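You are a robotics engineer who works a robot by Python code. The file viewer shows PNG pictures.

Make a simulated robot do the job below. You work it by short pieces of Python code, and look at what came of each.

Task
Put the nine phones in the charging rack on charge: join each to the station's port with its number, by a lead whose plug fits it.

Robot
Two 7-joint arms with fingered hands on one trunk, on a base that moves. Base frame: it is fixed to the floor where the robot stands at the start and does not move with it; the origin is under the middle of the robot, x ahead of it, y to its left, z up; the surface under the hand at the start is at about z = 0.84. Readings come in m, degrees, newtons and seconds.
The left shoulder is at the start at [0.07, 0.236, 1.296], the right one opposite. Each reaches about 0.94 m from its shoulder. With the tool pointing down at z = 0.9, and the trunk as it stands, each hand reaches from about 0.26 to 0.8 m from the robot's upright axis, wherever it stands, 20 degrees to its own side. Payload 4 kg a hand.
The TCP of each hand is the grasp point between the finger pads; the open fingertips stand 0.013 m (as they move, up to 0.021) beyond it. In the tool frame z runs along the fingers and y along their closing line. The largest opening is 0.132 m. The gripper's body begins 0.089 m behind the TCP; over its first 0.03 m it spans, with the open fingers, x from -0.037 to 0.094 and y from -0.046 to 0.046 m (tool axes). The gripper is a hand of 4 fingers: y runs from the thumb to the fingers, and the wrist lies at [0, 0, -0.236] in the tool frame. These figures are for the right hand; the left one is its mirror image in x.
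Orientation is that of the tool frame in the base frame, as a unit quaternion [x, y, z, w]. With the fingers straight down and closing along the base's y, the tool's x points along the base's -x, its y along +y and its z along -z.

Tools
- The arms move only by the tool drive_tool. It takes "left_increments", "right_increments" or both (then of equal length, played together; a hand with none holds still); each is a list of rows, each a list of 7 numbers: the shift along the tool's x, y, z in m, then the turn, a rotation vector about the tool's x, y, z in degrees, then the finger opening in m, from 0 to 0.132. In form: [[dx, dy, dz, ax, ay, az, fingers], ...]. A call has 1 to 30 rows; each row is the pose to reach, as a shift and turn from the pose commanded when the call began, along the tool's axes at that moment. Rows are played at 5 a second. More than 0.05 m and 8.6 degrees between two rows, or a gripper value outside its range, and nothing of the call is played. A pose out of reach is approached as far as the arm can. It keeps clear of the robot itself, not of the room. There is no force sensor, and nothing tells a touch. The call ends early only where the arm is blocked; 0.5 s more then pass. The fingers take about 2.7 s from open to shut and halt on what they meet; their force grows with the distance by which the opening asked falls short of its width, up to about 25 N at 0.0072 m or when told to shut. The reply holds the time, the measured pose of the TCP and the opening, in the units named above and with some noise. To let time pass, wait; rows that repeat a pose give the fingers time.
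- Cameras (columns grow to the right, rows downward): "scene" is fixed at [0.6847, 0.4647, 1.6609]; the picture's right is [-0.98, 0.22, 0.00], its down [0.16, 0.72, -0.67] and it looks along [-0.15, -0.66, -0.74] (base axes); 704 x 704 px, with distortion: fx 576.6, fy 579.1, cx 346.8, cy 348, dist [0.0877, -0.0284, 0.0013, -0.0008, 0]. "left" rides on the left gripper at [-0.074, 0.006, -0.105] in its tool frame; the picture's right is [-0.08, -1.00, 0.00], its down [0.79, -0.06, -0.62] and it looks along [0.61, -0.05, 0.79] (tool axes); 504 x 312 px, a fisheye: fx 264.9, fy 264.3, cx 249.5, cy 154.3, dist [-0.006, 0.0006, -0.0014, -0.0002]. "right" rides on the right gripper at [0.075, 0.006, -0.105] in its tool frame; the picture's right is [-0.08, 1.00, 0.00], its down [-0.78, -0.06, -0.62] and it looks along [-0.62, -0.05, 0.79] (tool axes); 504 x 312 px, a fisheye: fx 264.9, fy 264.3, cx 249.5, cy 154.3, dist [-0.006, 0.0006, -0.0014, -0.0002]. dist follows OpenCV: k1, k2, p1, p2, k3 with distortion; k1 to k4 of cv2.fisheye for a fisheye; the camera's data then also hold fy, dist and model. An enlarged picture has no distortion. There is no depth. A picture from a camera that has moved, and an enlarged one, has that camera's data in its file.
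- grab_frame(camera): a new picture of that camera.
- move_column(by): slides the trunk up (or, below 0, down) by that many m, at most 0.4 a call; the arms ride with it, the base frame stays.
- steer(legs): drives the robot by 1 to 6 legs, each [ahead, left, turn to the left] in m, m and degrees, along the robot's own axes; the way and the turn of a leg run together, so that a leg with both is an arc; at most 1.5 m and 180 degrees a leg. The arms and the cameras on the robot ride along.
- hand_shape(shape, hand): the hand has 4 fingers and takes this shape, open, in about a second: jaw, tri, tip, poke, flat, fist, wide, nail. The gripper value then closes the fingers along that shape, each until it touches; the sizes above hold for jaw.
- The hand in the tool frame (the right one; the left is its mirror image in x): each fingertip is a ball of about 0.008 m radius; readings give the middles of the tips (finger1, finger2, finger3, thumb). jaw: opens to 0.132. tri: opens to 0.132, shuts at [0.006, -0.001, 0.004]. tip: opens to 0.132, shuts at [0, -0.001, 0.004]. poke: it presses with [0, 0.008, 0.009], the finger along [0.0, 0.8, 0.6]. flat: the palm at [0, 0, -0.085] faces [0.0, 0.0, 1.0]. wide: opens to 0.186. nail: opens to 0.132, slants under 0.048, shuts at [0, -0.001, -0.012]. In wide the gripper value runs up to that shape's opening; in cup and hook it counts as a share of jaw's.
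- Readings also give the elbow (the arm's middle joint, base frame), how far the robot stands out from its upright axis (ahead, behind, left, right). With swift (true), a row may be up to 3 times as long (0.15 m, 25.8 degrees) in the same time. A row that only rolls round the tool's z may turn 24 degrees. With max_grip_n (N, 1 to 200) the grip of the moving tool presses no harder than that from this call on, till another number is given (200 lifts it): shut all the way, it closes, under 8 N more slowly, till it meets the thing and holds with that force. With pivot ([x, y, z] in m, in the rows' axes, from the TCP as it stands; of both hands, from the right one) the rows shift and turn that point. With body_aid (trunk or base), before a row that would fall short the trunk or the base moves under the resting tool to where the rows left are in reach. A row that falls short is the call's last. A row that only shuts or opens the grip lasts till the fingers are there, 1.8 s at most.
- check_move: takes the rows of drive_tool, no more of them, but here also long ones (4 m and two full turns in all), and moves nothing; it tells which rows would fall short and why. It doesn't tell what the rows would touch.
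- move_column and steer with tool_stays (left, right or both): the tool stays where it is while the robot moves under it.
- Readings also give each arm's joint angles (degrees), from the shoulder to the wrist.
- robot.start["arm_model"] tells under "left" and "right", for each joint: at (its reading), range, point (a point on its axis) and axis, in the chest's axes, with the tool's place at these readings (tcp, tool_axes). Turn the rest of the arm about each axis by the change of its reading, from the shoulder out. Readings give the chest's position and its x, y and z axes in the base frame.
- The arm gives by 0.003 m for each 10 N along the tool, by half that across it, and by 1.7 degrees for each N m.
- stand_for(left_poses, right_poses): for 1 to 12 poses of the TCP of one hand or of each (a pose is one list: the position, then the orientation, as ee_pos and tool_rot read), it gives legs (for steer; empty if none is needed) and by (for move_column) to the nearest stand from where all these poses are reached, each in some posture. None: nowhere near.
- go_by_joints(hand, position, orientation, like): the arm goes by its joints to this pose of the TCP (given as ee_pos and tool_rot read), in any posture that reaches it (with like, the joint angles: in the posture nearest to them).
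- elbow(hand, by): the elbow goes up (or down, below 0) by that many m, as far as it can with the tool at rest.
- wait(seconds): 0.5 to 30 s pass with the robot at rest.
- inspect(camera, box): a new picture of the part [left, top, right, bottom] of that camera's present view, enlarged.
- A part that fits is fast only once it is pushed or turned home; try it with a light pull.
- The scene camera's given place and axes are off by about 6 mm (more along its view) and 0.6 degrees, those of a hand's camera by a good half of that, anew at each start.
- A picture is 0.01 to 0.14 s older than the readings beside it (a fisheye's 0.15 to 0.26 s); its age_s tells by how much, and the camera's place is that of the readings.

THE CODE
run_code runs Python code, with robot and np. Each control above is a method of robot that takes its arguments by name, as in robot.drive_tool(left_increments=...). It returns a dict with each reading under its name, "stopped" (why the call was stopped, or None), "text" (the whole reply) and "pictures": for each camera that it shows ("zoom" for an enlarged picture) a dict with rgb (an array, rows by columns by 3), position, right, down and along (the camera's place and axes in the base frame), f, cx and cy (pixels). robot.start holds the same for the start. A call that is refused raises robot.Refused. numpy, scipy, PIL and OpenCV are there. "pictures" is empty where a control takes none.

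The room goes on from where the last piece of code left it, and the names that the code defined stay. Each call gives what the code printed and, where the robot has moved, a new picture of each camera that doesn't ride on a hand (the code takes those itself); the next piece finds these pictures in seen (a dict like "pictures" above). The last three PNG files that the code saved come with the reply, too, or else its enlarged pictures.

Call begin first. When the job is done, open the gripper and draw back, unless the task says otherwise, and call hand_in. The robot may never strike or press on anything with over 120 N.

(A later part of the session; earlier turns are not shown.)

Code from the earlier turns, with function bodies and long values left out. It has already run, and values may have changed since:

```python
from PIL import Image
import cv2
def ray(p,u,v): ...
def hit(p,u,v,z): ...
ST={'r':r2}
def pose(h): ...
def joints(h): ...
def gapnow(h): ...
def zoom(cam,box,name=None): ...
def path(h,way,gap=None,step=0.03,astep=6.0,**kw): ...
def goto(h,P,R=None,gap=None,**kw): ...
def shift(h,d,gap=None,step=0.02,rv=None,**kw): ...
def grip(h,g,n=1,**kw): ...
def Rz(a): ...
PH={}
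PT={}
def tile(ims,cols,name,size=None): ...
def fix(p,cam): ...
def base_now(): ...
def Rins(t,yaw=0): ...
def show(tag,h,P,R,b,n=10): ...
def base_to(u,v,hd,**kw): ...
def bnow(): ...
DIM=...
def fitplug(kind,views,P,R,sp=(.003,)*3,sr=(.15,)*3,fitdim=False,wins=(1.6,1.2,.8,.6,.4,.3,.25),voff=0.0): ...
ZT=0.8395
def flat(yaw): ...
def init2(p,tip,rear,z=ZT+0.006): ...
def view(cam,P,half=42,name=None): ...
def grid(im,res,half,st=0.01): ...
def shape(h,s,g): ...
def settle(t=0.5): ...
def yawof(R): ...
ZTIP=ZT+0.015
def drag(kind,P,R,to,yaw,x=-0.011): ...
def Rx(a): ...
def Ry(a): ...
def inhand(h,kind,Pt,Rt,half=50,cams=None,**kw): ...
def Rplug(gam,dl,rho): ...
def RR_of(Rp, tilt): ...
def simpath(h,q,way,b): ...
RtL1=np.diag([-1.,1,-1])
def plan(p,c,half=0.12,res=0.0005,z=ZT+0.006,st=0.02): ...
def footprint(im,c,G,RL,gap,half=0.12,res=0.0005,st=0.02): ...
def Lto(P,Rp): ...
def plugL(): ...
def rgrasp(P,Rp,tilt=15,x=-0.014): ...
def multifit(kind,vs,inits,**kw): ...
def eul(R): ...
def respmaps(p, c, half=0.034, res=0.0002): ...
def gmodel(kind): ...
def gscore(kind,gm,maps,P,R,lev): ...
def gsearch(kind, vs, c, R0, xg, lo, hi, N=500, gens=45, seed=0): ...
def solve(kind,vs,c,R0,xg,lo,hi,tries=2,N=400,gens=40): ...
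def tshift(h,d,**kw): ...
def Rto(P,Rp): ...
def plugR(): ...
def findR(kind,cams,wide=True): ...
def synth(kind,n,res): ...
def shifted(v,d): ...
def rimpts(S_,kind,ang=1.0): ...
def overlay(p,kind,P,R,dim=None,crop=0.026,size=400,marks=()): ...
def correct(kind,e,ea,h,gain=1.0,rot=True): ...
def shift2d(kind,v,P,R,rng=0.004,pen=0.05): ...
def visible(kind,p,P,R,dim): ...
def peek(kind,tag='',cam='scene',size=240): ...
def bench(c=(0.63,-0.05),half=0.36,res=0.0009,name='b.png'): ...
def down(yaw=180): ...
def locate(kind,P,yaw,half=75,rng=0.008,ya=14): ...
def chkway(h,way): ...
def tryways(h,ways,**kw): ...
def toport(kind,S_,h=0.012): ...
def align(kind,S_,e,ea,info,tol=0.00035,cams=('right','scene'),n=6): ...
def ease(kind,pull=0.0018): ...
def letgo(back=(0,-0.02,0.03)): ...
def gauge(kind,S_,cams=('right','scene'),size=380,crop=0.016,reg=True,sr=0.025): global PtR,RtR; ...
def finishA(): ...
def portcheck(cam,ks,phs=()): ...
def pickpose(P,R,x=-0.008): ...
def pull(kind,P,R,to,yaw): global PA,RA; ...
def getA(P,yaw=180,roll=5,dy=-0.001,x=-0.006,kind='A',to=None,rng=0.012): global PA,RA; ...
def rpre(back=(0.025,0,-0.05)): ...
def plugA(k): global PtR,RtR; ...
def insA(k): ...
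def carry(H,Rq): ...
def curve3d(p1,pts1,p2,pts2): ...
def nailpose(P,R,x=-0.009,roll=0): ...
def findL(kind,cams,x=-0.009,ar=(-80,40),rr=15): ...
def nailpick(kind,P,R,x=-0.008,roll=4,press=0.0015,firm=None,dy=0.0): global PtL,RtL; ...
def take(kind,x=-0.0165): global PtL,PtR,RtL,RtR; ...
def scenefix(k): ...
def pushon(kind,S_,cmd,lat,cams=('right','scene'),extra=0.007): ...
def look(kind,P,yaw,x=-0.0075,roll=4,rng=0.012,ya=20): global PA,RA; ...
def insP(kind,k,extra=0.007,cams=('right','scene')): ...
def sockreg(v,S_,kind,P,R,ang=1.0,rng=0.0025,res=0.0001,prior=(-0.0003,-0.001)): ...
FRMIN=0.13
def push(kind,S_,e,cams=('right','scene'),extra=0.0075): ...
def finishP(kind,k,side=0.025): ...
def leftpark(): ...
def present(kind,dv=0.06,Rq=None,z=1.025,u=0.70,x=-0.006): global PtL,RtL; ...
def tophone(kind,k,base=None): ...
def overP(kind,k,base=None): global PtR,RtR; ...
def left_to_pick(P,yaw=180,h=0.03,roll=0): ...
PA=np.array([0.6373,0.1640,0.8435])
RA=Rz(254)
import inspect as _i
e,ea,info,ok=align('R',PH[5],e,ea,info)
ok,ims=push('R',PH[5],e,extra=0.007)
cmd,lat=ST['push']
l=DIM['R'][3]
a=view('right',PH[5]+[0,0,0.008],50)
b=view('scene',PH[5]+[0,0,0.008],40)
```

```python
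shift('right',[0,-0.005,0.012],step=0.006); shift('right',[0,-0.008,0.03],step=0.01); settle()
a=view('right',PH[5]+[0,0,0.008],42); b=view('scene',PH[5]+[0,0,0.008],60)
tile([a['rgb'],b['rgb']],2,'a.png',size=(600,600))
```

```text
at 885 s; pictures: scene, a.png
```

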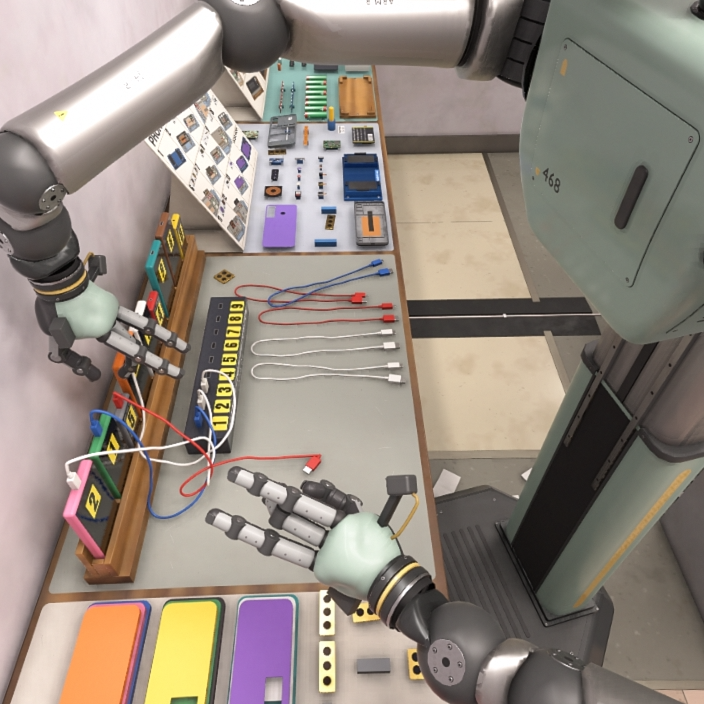

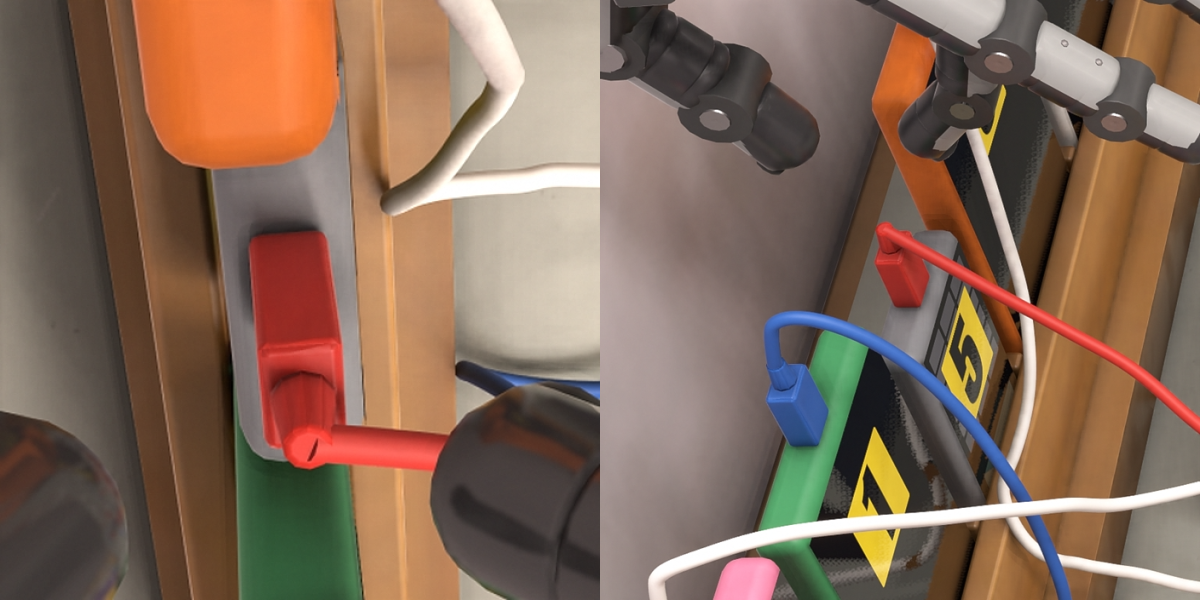

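```python
P0=pose('right')[0]; shift('right',[-0.005,-0.005,max(0.02,1.135-P0[2])],step=0.025)
path('right',[([0.73,base_now()[1]-0.2,1.135],Rins(15,40))])
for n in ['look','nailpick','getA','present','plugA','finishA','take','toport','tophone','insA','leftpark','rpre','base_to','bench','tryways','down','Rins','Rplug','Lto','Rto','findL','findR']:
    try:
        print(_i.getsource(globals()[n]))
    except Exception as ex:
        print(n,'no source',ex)
```

```text
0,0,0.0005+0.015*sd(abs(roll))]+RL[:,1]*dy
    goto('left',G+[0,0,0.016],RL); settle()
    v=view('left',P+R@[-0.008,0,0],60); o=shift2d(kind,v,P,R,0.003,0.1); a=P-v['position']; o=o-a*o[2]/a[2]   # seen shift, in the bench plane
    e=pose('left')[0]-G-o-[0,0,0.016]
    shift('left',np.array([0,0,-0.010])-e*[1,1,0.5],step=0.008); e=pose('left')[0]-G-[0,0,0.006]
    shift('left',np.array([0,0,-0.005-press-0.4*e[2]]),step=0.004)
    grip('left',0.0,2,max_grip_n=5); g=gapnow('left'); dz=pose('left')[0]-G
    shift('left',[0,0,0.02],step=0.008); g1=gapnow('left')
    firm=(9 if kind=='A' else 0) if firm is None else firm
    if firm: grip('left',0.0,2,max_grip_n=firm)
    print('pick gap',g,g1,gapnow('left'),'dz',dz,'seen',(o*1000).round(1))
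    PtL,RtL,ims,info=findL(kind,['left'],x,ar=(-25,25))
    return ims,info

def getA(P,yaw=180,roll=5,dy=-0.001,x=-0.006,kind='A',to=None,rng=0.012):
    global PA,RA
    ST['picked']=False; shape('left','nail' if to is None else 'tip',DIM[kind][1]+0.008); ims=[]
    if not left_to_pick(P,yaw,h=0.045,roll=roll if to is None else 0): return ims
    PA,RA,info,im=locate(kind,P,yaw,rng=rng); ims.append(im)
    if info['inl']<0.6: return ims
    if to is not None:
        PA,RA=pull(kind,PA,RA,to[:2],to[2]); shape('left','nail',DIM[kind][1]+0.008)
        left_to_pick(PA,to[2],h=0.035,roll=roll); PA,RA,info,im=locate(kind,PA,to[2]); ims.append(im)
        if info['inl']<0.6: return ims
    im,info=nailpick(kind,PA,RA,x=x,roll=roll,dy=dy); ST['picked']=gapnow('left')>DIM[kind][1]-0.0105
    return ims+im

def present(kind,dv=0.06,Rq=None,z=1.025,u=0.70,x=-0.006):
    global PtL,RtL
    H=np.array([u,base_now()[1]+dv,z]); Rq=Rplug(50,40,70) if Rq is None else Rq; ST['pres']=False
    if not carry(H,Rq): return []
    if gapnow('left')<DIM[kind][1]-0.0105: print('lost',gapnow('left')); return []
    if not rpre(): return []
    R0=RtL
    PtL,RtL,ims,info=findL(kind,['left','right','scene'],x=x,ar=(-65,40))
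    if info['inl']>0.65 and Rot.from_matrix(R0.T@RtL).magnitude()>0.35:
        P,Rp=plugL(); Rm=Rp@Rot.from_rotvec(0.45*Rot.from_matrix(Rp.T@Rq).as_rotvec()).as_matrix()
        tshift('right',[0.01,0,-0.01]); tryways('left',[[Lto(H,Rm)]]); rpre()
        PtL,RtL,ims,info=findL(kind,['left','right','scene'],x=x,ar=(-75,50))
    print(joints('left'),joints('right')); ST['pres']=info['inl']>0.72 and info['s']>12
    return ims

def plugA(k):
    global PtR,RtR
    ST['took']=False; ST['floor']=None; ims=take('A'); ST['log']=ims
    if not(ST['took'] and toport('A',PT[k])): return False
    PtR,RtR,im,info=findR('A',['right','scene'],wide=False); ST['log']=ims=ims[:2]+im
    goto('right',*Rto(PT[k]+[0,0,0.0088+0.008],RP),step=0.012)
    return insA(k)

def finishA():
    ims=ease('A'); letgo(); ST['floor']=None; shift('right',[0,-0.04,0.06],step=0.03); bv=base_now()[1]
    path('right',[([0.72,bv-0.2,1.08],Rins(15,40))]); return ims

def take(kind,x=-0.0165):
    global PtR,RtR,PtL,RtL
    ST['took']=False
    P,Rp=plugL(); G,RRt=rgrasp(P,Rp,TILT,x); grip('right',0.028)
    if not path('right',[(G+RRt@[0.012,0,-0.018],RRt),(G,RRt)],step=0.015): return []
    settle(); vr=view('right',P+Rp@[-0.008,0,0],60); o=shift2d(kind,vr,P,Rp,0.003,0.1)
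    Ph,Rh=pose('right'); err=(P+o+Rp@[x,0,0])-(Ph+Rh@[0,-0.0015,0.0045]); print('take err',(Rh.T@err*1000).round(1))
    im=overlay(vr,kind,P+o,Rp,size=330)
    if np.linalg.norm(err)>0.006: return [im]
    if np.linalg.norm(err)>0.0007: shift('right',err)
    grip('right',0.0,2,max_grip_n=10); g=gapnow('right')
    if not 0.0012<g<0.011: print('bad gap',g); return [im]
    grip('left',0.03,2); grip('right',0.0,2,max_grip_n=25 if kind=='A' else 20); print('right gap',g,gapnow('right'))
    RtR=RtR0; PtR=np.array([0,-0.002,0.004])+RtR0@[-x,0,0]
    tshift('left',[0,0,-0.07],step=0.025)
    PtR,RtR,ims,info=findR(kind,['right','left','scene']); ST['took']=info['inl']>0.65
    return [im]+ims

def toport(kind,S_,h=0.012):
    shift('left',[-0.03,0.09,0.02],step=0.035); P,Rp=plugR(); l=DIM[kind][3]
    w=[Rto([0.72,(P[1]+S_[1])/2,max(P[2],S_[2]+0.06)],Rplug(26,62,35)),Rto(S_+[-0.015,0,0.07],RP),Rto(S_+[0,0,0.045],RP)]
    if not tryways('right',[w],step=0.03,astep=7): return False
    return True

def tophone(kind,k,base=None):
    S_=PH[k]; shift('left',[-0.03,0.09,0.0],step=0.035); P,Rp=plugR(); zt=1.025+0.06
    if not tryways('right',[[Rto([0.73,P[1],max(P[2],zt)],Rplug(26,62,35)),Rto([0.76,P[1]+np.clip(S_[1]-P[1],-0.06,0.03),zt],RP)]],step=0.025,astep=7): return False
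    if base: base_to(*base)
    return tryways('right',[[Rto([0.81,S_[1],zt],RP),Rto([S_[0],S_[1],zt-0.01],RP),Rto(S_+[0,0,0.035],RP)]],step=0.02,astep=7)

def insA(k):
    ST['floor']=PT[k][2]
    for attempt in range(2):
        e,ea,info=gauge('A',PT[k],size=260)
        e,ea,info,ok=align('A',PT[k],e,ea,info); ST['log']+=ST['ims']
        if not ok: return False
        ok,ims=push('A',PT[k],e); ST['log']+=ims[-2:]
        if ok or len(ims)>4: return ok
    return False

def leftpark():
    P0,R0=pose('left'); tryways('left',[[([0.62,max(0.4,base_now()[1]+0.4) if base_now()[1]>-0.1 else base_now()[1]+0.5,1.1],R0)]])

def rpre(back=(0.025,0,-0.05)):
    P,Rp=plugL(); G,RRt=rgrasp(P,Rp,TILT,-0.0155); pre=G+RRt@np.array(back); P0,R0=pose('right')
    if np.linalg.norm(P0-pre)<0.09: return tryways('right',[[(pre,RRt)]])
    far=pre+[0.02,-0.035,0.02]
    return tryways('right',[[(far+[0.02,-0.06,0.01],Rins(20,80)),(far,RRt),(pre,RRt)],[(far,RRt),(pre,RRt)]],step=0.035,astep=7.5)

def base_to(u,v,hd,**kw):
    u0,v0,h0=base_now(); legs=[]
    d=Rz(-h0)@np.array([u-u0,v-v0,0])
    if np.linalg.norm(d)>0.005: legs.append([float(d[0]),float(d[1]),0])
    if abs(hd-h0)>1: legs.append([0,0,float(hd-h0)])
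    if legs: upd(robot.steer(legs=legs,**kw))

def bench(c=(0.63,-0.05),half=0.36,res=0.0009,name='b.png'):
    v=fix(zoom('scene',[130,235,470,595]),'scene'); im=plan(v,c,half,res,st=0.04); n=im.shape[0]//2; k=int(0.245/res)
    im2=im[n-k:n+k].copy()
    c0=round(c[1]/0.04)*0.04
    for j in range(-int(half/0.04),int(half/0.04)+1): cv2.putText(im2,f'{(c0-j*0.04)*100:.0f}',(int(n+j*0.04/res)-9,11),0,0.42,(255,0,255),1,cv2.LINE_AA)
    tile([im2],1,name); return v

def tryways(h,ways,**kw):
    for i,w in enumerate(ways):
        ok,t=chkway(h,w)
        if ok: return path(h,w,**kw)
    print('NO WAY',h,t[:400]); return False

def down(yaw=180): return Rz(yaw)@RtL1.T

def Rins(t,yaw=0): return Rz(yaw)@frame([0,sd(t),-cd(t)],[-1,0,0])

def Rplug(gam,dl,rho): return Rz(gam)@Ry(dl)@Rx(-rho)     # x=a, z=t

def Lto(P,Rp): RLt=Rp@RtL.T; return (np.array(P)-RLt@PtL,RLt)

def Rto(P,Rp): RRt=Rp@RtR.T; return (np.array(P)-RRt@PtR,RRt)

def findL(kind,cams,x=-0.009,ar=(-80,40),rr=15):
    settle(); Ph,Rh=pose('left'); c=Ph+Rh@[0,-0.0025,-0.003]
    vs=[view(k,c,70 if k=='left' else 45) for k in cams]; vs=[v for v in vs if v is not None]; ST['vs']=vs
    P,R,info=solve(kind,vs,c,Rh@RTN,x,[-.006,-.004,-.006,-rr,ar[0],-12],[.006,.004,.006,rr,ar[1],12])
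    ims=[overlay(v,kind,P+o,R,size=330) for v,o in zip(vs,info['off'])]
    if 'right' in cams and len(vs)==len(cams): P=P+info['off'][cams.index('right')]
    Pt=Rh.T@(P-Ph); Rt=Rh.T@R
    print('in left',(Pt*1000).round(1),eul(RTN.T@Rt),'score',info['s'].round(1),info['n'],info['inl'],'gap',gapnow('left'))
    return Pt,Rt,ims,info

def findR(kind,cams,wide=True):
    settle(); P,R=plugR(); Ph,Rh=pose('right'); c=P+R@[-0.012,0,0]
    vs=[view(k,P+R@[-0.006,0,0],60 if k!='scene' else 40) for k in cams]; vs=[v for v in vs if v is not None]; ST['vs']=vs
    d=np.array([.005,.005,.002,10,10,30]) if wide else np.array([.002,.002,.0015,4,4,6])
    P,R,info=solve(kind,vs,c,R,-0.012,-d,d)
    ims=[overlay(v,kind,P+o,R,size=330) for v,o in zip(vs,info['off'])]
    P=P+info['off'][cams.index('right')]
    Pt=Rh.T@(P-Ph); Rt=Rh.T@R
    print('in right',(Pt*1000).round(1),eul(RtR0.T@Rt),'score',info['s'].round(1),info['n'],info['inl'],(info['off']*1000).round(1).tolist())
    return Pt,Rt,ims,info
at 888 s; pictures: scene
```

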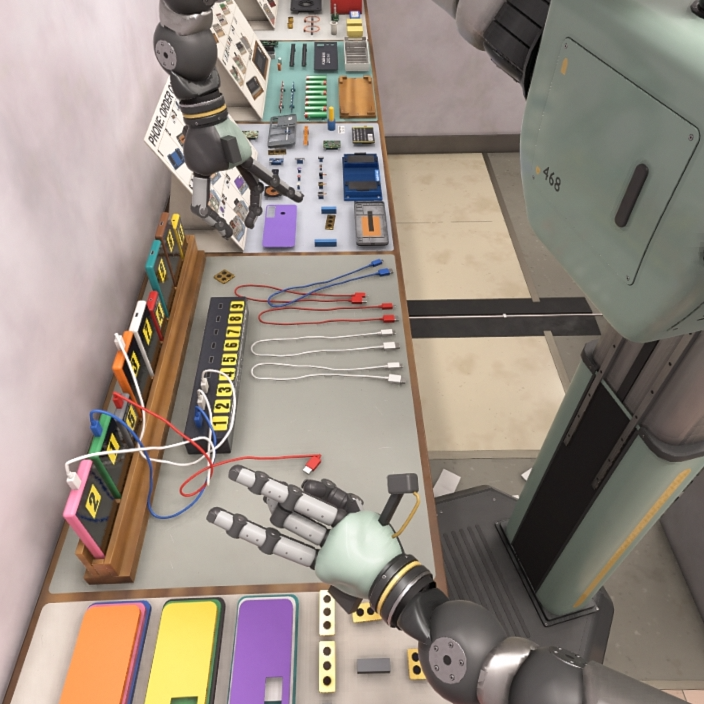

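```python
print(pose('left'),joints('left'),base_now())
v=bench(name='b.png')
```

```text
(array([0.63  , 0.2876, 1.0913]), array([[ 0.4589,  0.5754,  0.677 ],
       [ 0.5376,  0.4268, -0.7272],
       [-0.7074,  0.6976, -0.1135]])) [ 19.7  68.9 -60.3 119.8   3.8  17.1  94.6] (np.float64(0.1990788888537474), np.float64(0.07295105217032376), np.float64(15.4))
at 888 s; pictures: b.png
```

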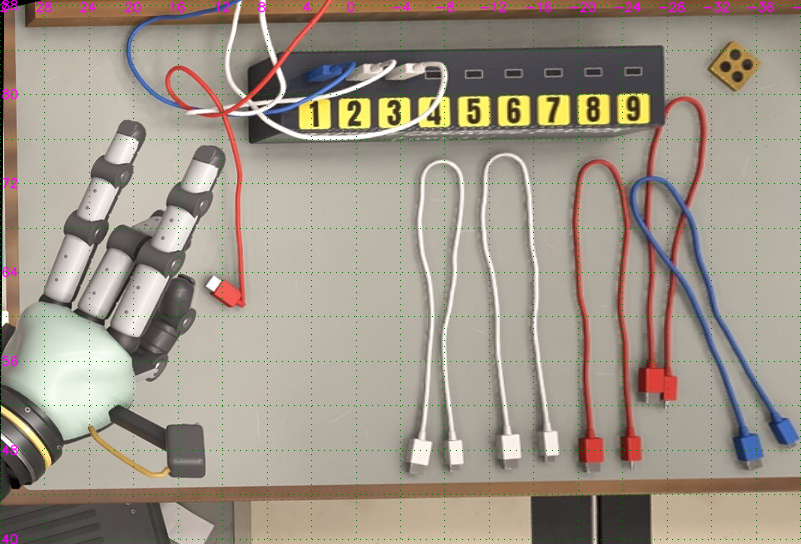

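```python
v=fix(zoom('scene',[110,60,330,280]),'scene'); Image.fromarray(v['rgb']).save('a.png'); VS=v
```

```text
at 888 s; pictures: a.png
```

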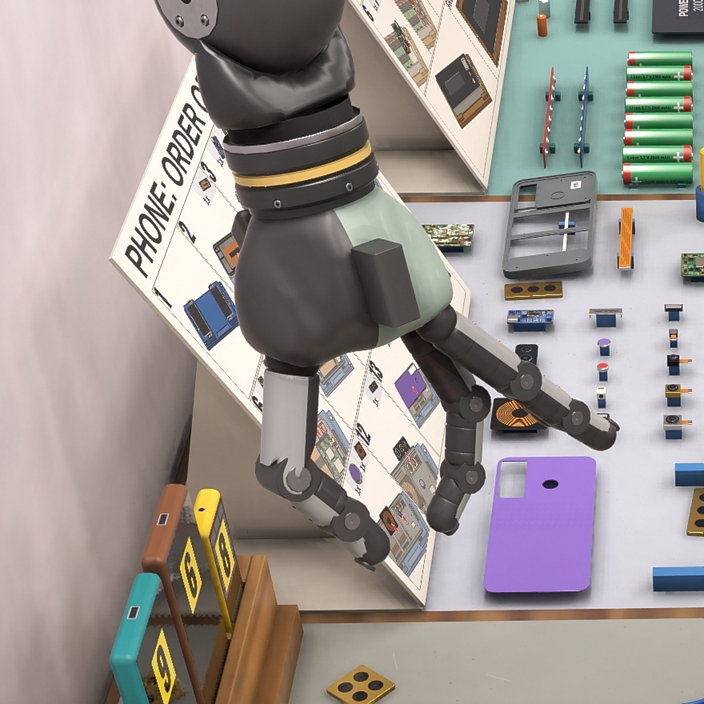

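```python
b0=hit(VS,424,607,0.843); b1=hit(VS,471,295,0.843); print(b0,b1)
o,d=ray(VS,110,258); t=(b0[1]-o[1])/d[1]; print('top',o+d*t)
print('edge', hit(VS,300,618,0.8395),hit(VS,700,614,0.8395))
print(PH,PT)
```

```text
[ 0.7935 -0.4283  0.843 ] [ 0.8004 -0.8476  0.843 ]
top [ 0.9451 -0.4283  1.1033]
edge [ 0.8791 -0.4212  0.8395] [ 0.6018 -0.4237  0.8395]
{2: array([0.8928, 0.2503, 1.0248]), 1: array([0.8943, 0.1681, 1.0127]), 5: array([0.8955, 0.0989, 0.9805]), 3: array([0.8966, 0.0277, 1.0247]), 7: array([ 0.898 , -0.0545,  1.0127]), 4: array([ 0.8993, -0.1236,  0.9806]), 9: array([ 0.9004, -0.1948,  1.0247]), 6: array([ 0.9019, -0.279 ,  1.0246]), 8: array([ 0.9031, -0.3501,  0.9805])} {1: array([0.8036, 0.0662, 0.8861]), 2: array([0.8042, 0.0321, 0.8861]), 3: array([ 0.8048, -0.002 ,  0.8862]), 4: array([ 0.8054, -0.0361,  0.8862]), 5: array([ 0.8059, -0.0701,  0.8862]), 6: array([ 0.8065, -0.1042,  0.8862]), 7: array([ 0.8071, -0.1384,  0.8862]), 8: array([ 0.8077, -0.1724,  0.8861]), 9: array([ 0.8083, -0.2065,  0.8862])}
at 888 s; pictures: none, as the robot has not moved
```

```python
RTN=RtL1; TILT=8; RtR0=RR_of(np.eye(3),TILT).T
base_to(0.2,-0.175,12); print(base_now())
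info=look('A',[0.472,-0.14,ZT+0.004],180,x=-0.006,roll=5); print(info and info['inl'])
```

```text
(np.float64(0.20641647002162233), np.float64(-0.17557075754183177), np.float64(12.0))
loc [ 0.4736 -0.1393  0.8436] 184.4 24.0 158 0.85
[  76.7    5.3 -117.4  115.4  -63.8  -24.7   94.8]
0.85
at 899 s; pictures: scene, a.png
```

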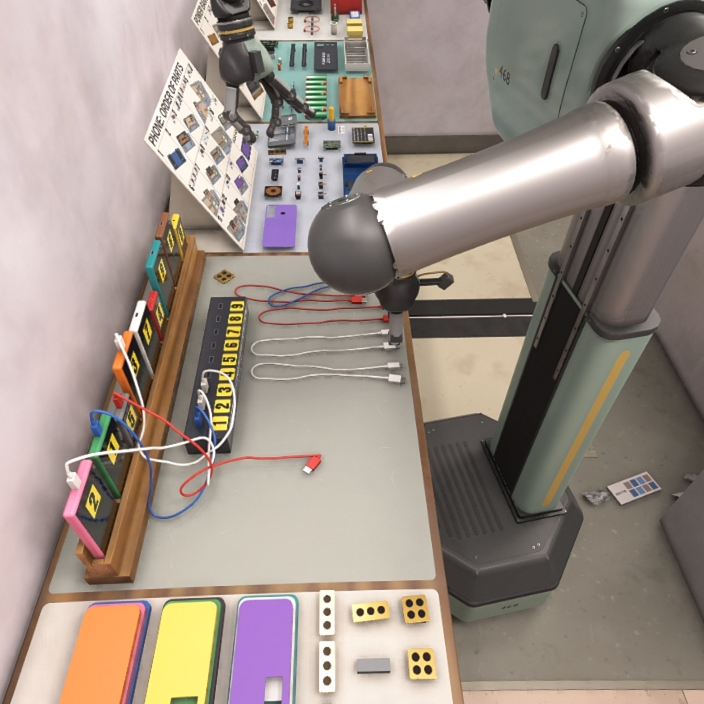

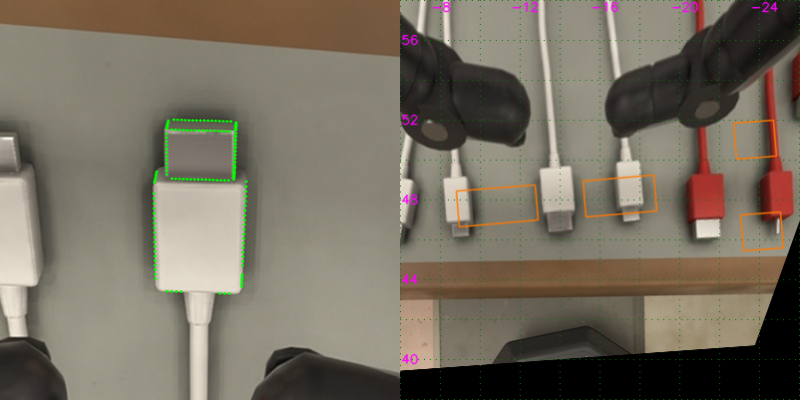

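```python
ims,info=nailpick('A',PA,RA,x=-0.006,roll=5,dy=-0.001)
v=view('left',PA+[0,0,0.01],150)
tile([ims[0],cv2.resize(v['rgb'],(330,330))],2,'a.png'); print(joints('left'))
```

```text
pick gap 0.0098 0.0096 0.0084 dz [-0.0013  0.001  -0.0005] seen [-0.7 -0.1  0. ]
in left [-7.1 -2.9 -0.6] [-1.5 -0.1  0.3] score 13.0 103 0.94 gap 0.0084
[  73.7    6.2 -119.3  112.5  -60.9  -27.1   94.7]
at 907 s; pictures: scene, a.png
```

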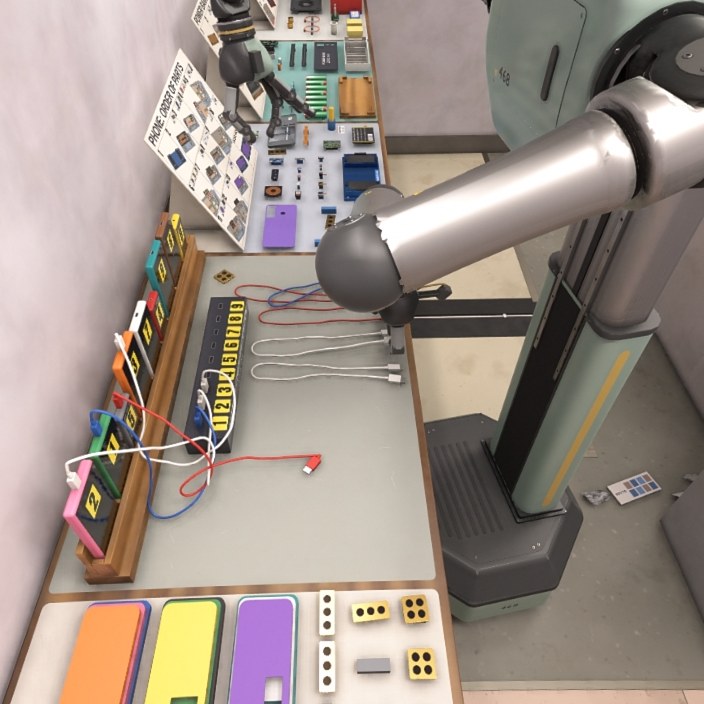

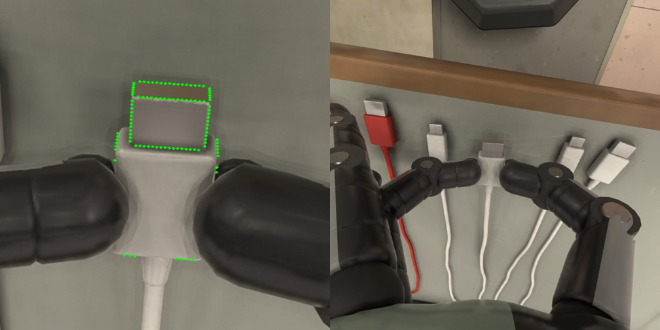

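```python
ims=present('A',dv=0.06,z=1.025,u=0.70,x=-0.006); print(ST['pres'])
if ims: tile(ims,3,'a.png')
```

```text
lost 0.0037
False
at 914 s; pictures: scene
```

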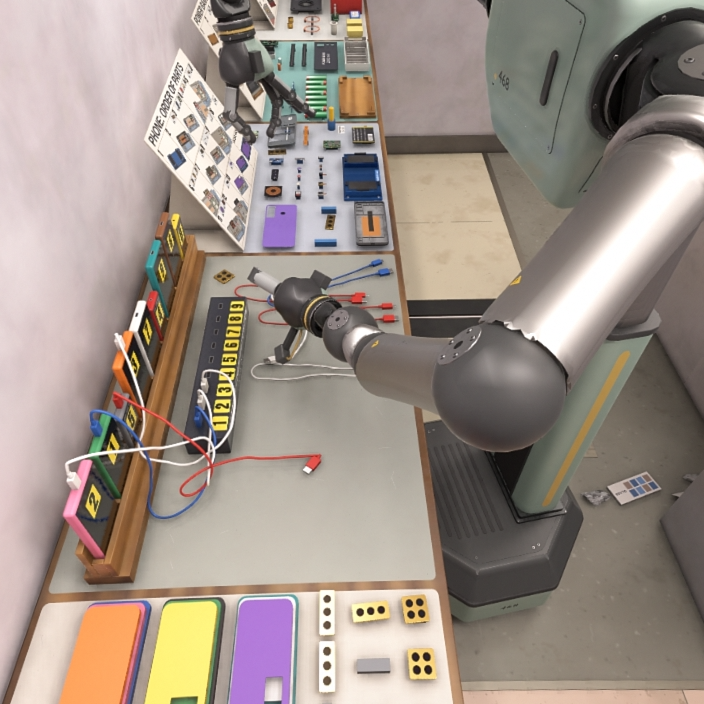

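```python
Ph,Rh=pose('left'); print(Ph,joints('left'),gapnow('left')); print(plugL())
a=view('left',Ph,110); b=view('scene',Ph,70)
tile([a['rgb'],b['rgb']],2,'a.png',size=(700,700))
```

```text
[ 0.6933 -0.1194  1.0271] [  77.    39.7 -131.9  111.5   30.8   -5.7  -73.8] 0.0037
(array([ 0.6983, -0.1141,  1.0248]), array([[ 0.4915, -0.6476, -0.5823],
       [ 0.585 , -0.2498,  0.7716],
       [-0.6451, -0.7199,  0.2561]]))
at 914 s; pictures: a.png
```

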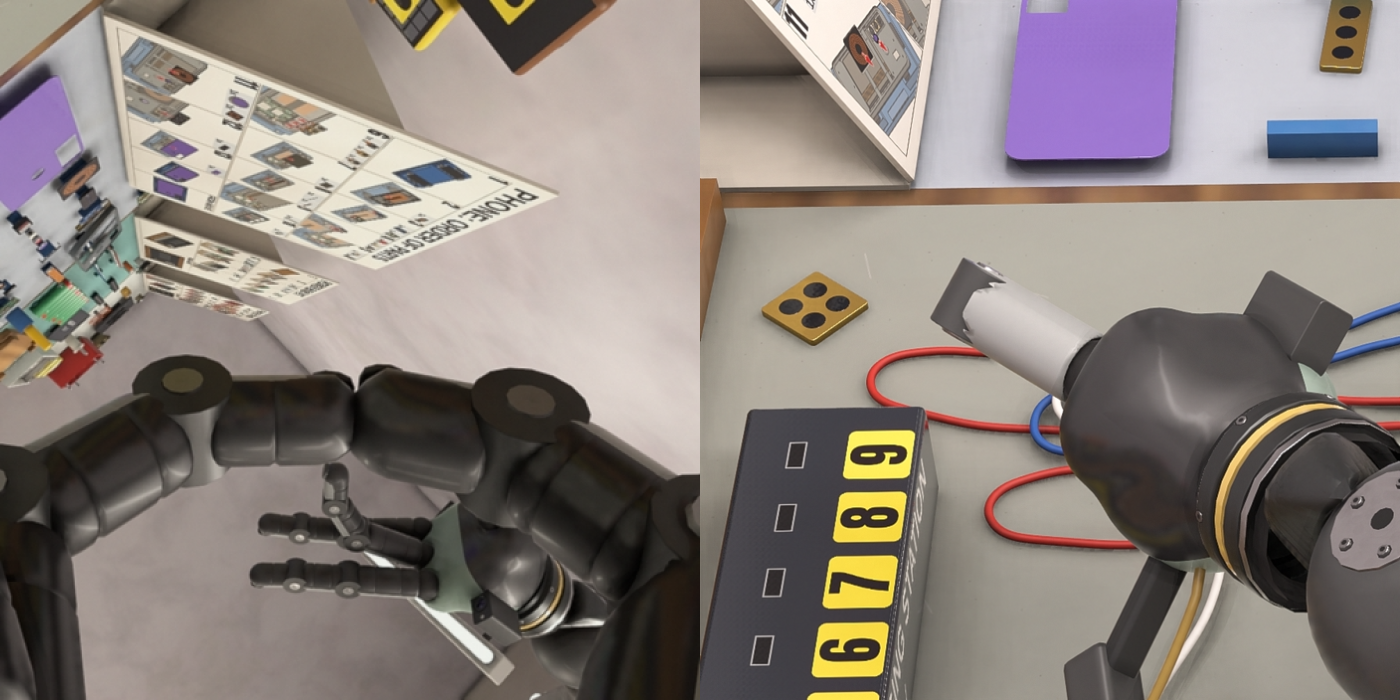

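```python
shift('left',[-0.02,0.12,0.04],step=0.03)
a=fix(zoom('scene',[180,240,440,500]),'scene'); Image.fromarray(a['rgb']).save('a.png')
```

```text
at 917 s; pictures: scene, a.png
```

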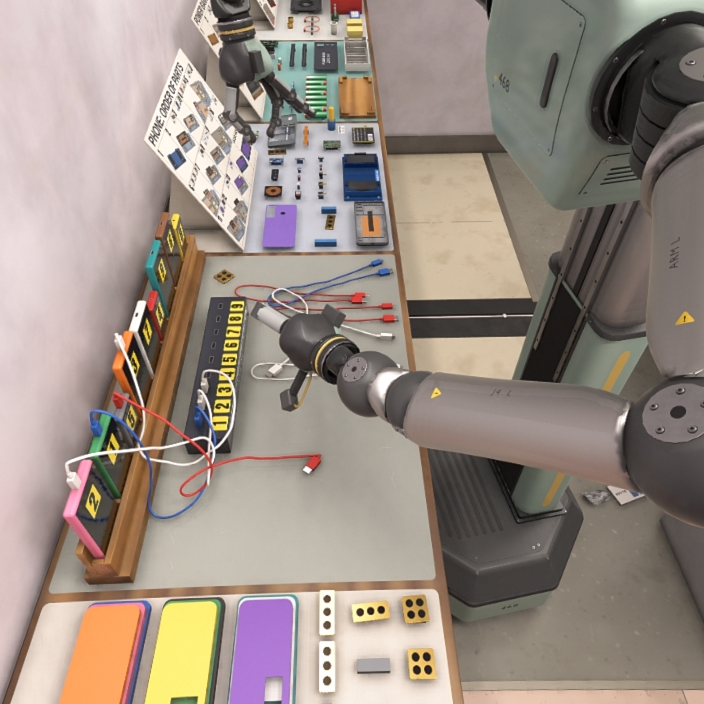

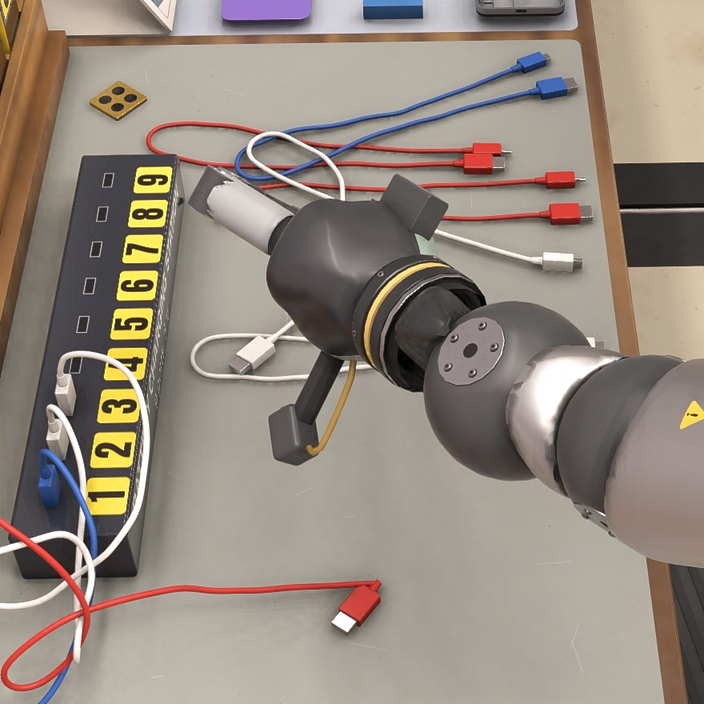

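```python
leftpark(); v=bench(c=(0.62,-0.1),half=0.3,res=0.0006,name='b.png')
```

```text
at 920 s; pictures: scene, b.png
```

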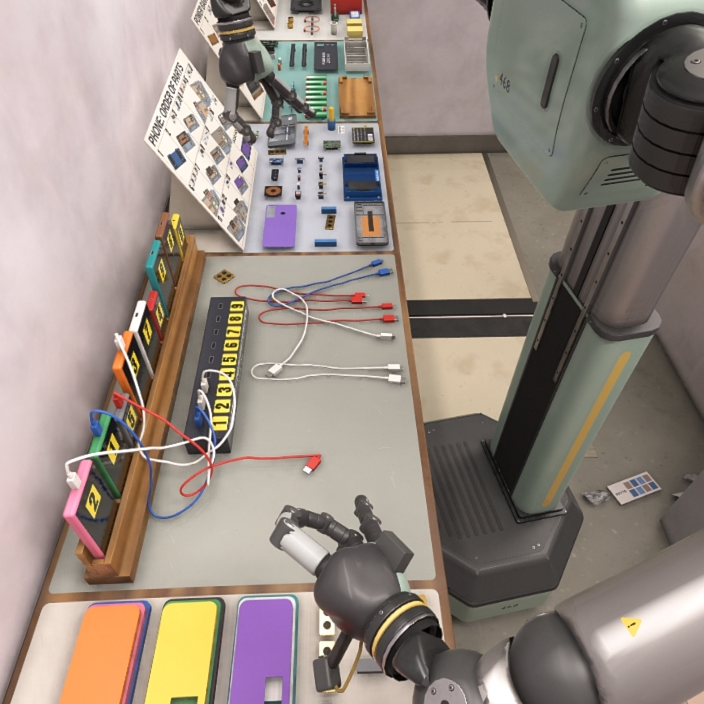

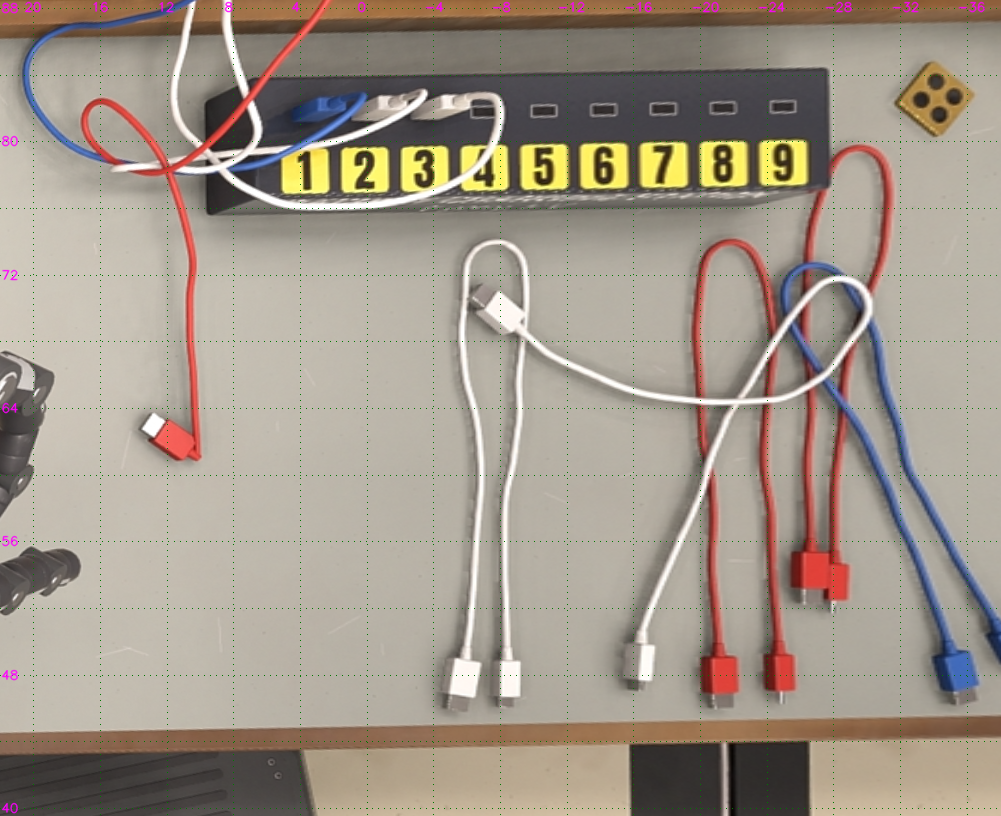

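```python
print(bnow())
Pw=np.array([0.706,-0.073,ZT+0.004])
G,RL=nailpose(Pw,Rz(48),-0.006,3)
show('normal','left',G,RL,bnow())
print(joints('left'),pose('left'))
q0=joints('left')
way=[(np.array([0.68,0.0,1.03]),Rplug(50,20,35)@RtL1.T),(G+[0,0,0.1],RL),(G,RL)]
print(simpath('left',q0,way,bnow()))
```

```text
(np.float64(0.20643794355433903), np.float64(-0.1756684247696652), np.float64(12.0), np.float64(1.3864))
normal [(21, [77, -1, -117, 66, -63, -1, -74], np.float64(1.29))]
[  81.4   87.2 -115.5   87.3    1.5   61.7  -77.1] (array([0.6167, 0.3256, 1.1009]), array([[-0.4963, -0.661 ,  0.5627],
       [-0.5813, -0.2283, -0.781 ],
       [ 0.6447, -0.7148, -0.271 ]]))
(array([  77.7997,   -1.7621, -119.2882,   66.7733,  -61.8074,    0.6209,  -72.3963]), np.float64(20.92254664929562), np.float64(3.964289135040461e-16))
at 920 s; pictures: none, as the robot has not moved
```

```python
shape('left','nail',0.024)
print(tryways('left',[[(np.array([0.66,0.05,1.05]),Rplug(50,20,35)@RtL1.T),(G+[-0.01,0,0.11],RL)]],step=0.035,astep=7.5))
info=look('A',Pw,48,x=-0.007,roll=2); print(info and info['inl'])
```

```text
True
loc [ 0.7043 -0.073   0.8437] 48.9 19.5 144 0.58
[  87.6    0.5 -122.7   78.6  -59.2    4.5  -64.1]
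0.58
at 928 s; pictures: scene, a.png
```

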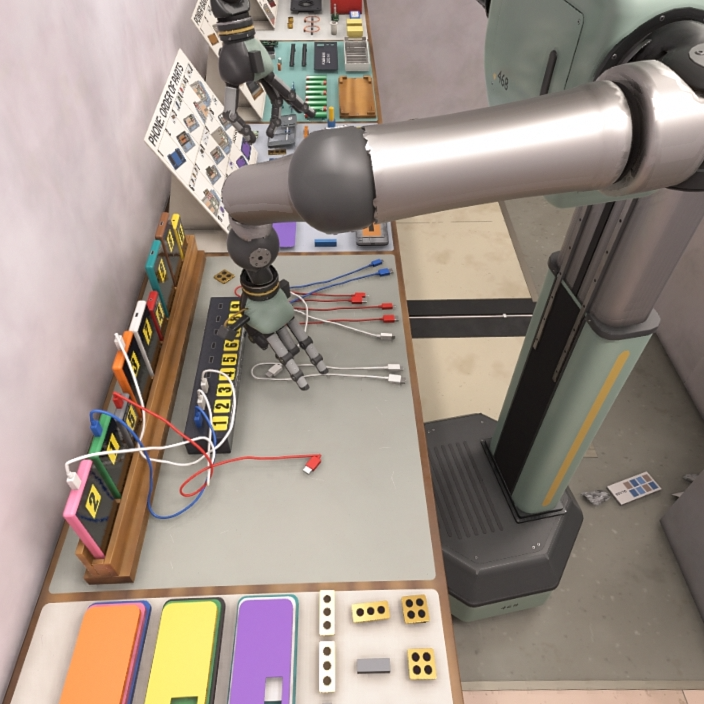

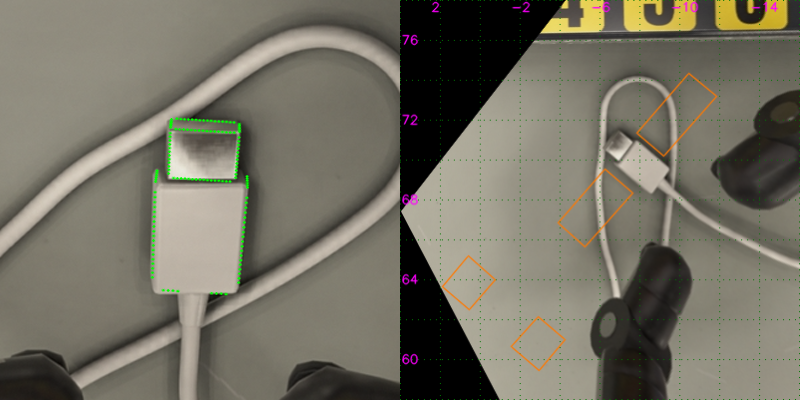

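```python
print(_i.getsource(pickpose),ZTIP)
def hop(kind,P,R,to,yaw,x=-0.011,lift=0.006,F=4,op=0.006):
    W=DIM[kind][1]; shape('left','tip',W+op)
    G,RL=pickpose(P,R,x); G[2]=ZTIP+0.0003
    goto('left',G+[0,0,0.015],RL); shift('left',G-pose('left')[0],step=0.008)
    grip('left',0.0,2,max_grip_n=F); g=gapnow('left')
    shift('left',[0,0,lift],step=0.003); g1=gapnow('left')
    if g1<W-0.006: print('slipped',g,g1); return None
    P2=np.array([to[0],to[1],P[2]]); G2,RL2=pickpose(P2,Rz(yaw),x); G2[2]=G[2]
    dy=(yaw-yawof(R)+180)%360-180
    shift('left',G2-G,step=0.008,rv=[0,0,dy]); g2=gapnow('left'); shift('left',[0,0,-lift+0.0005],step=0.003); print('hop gaps',g,g1,g2,gapnow('left'))
    grip('left',W+0.01,2); shift('left',[0,0,0.03])
    return P2,Rz(yaw)
r=hop('A',PA,RA,(0.665,0.005),75)
v=view('left',np.array([0.66,0.0,ZT]),150); Image.fromarray(v['rgb']).save('a.png')
```

```text
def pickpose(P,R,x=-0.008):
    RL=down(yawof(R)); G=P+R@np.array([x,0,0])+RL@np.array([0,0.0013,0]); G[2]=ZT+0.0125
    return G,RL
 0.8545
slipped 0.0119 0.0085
at 936 s; pictures: scene, a.png
```

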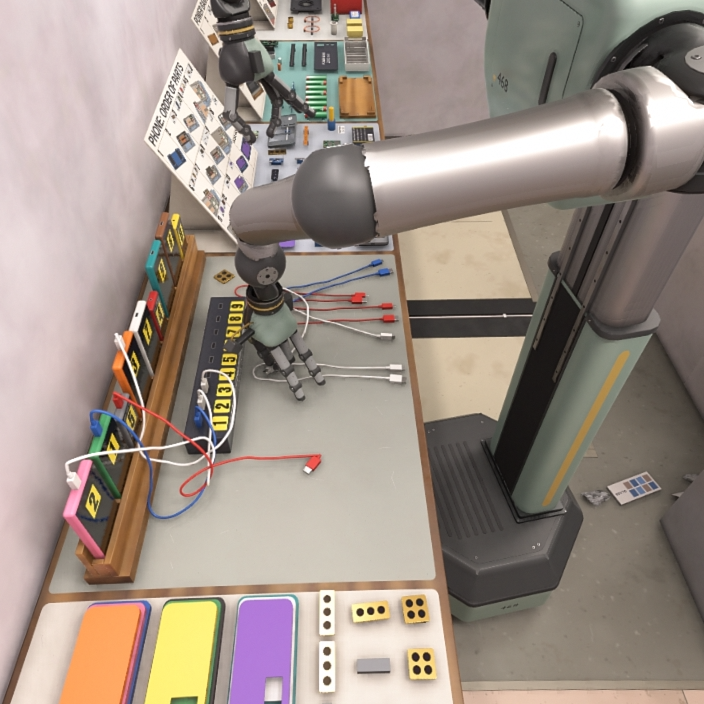

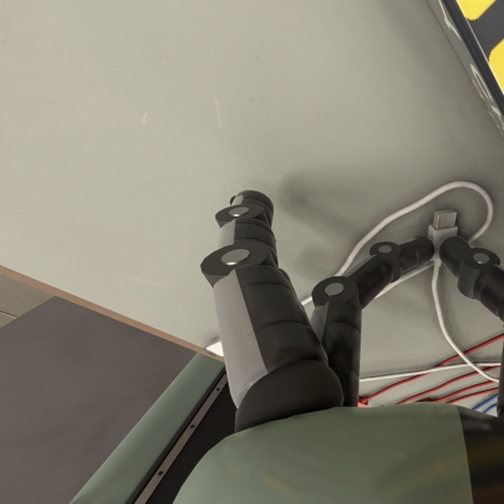

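```python
Ph,Rh=pose('left'); print(Ph,gapnow('left'))
a=view('left',Ph,60); b=view('scene',Ph,35); c=view('right',Ph,40)
tile([x['rgb'] for x in (a,b,c) if x is not None],3,'a.png',size=(500,500))
```

```text
[ 0.696  -0.0826  0.8608] 0.0085
at 936 s; pictures: a.png
```

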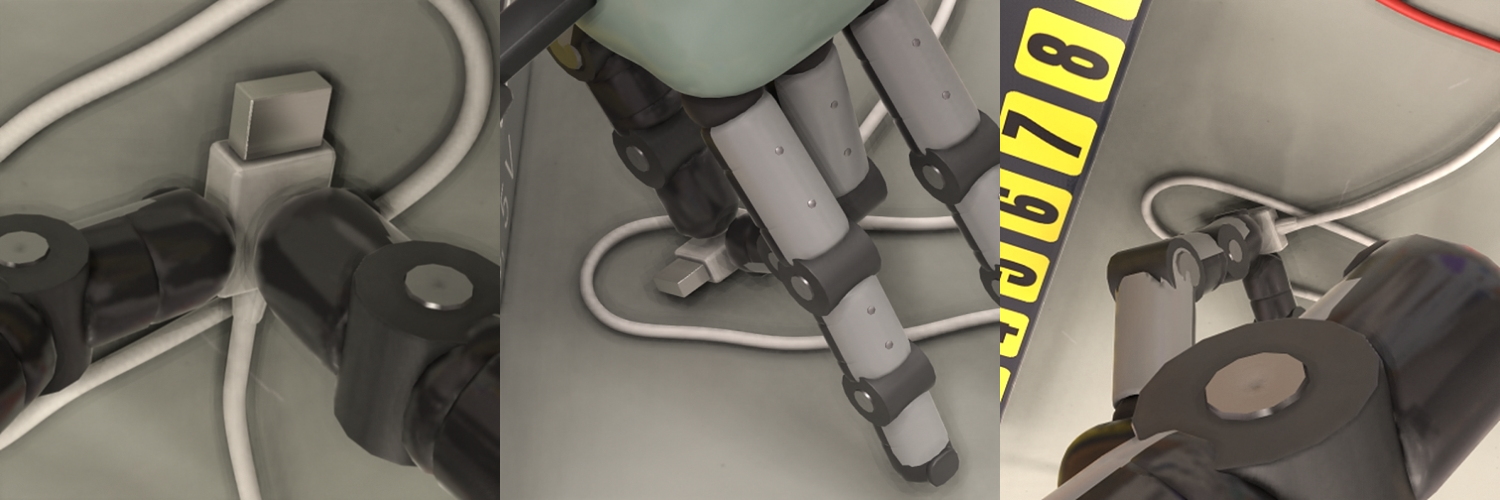

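```python
grip('left',0.018,2); shift('left',[0,0,-0.005],step=0.003); grip('left',0.032,2); shift('left',[0,0,0.035],step=0.012)
info=look('A',PA,48,x=-0.007,roll=2); print(info and info['inl'])
```

```text
loc [ 0.715  -0.0798  0.8437] 42.3 23.2 162 0.65
[  88.3    0.7 -123.6   79.4  -57.9    4.7  -63.5]
0.65
at 946 s; pictures: scene, a.png
```

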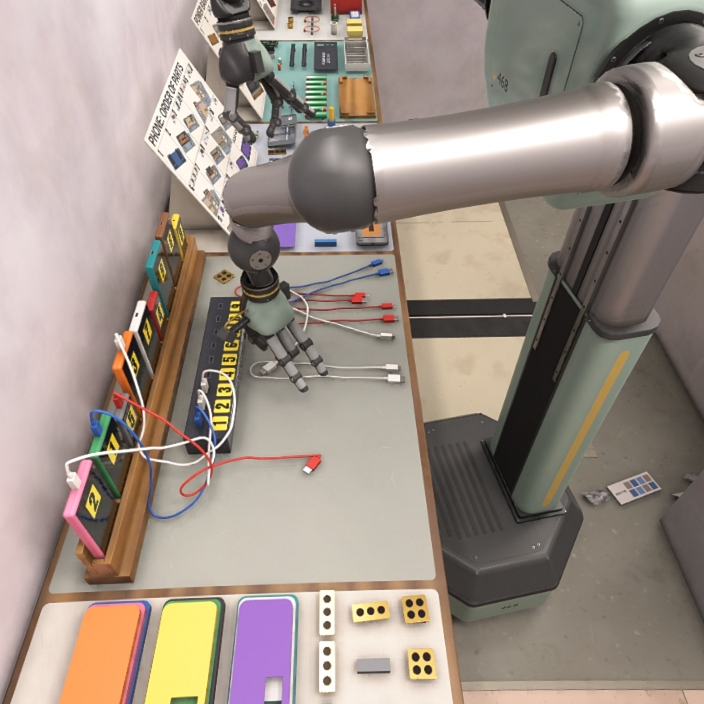

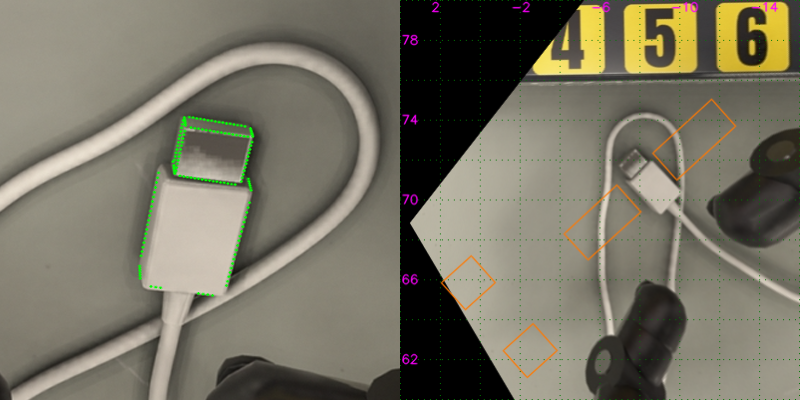

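```python
shape('left','tip',0.021)
r=drag('A',PA,RA,(0.675,-0.073),88,x=-0.0055)
info=look('A',np.array([0.675,-0.073,ZT+0.004]),86,x=-0.007,roll=2); print(info and info['inl'])
```

```text
drag gaps 0.0109 0.0109
loc [ 0.688  -0.0708  0.8433] 65.1 21.9 159 0.82
[  83.     5.6 -114.6   83.6  -64.6   -2.8  -27.3]
0.82
at 963 s; pictures: scene, a.png
```

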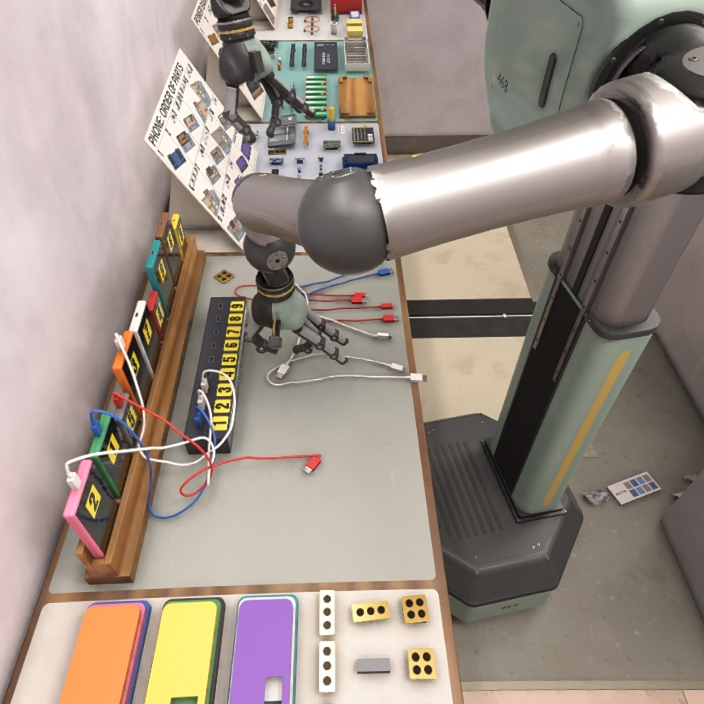

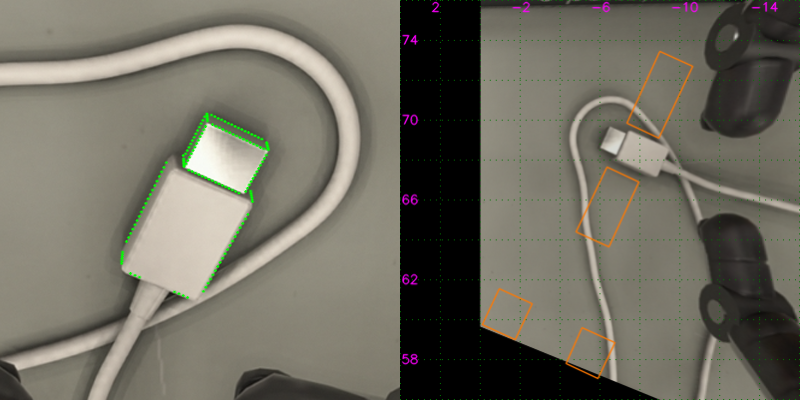

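```python
a=view('scene',np.array([0.44,-0.07,ZT]),35); b=view('left',np.array([0.67,-0.115,ZT]),70); c=view('scene',np.array([0.675,-0.10,ZT]),35)
tile([x['rgb'] for x in (a,b,c)],3,'a.png',size=(520,520))
im=plan(b,(0.66,-0.12),0.06,0.0002,st=0.02); Image.fromarray(im).save('b.png')
```

```text
at 963 s; pictures: a.png, b.png
```

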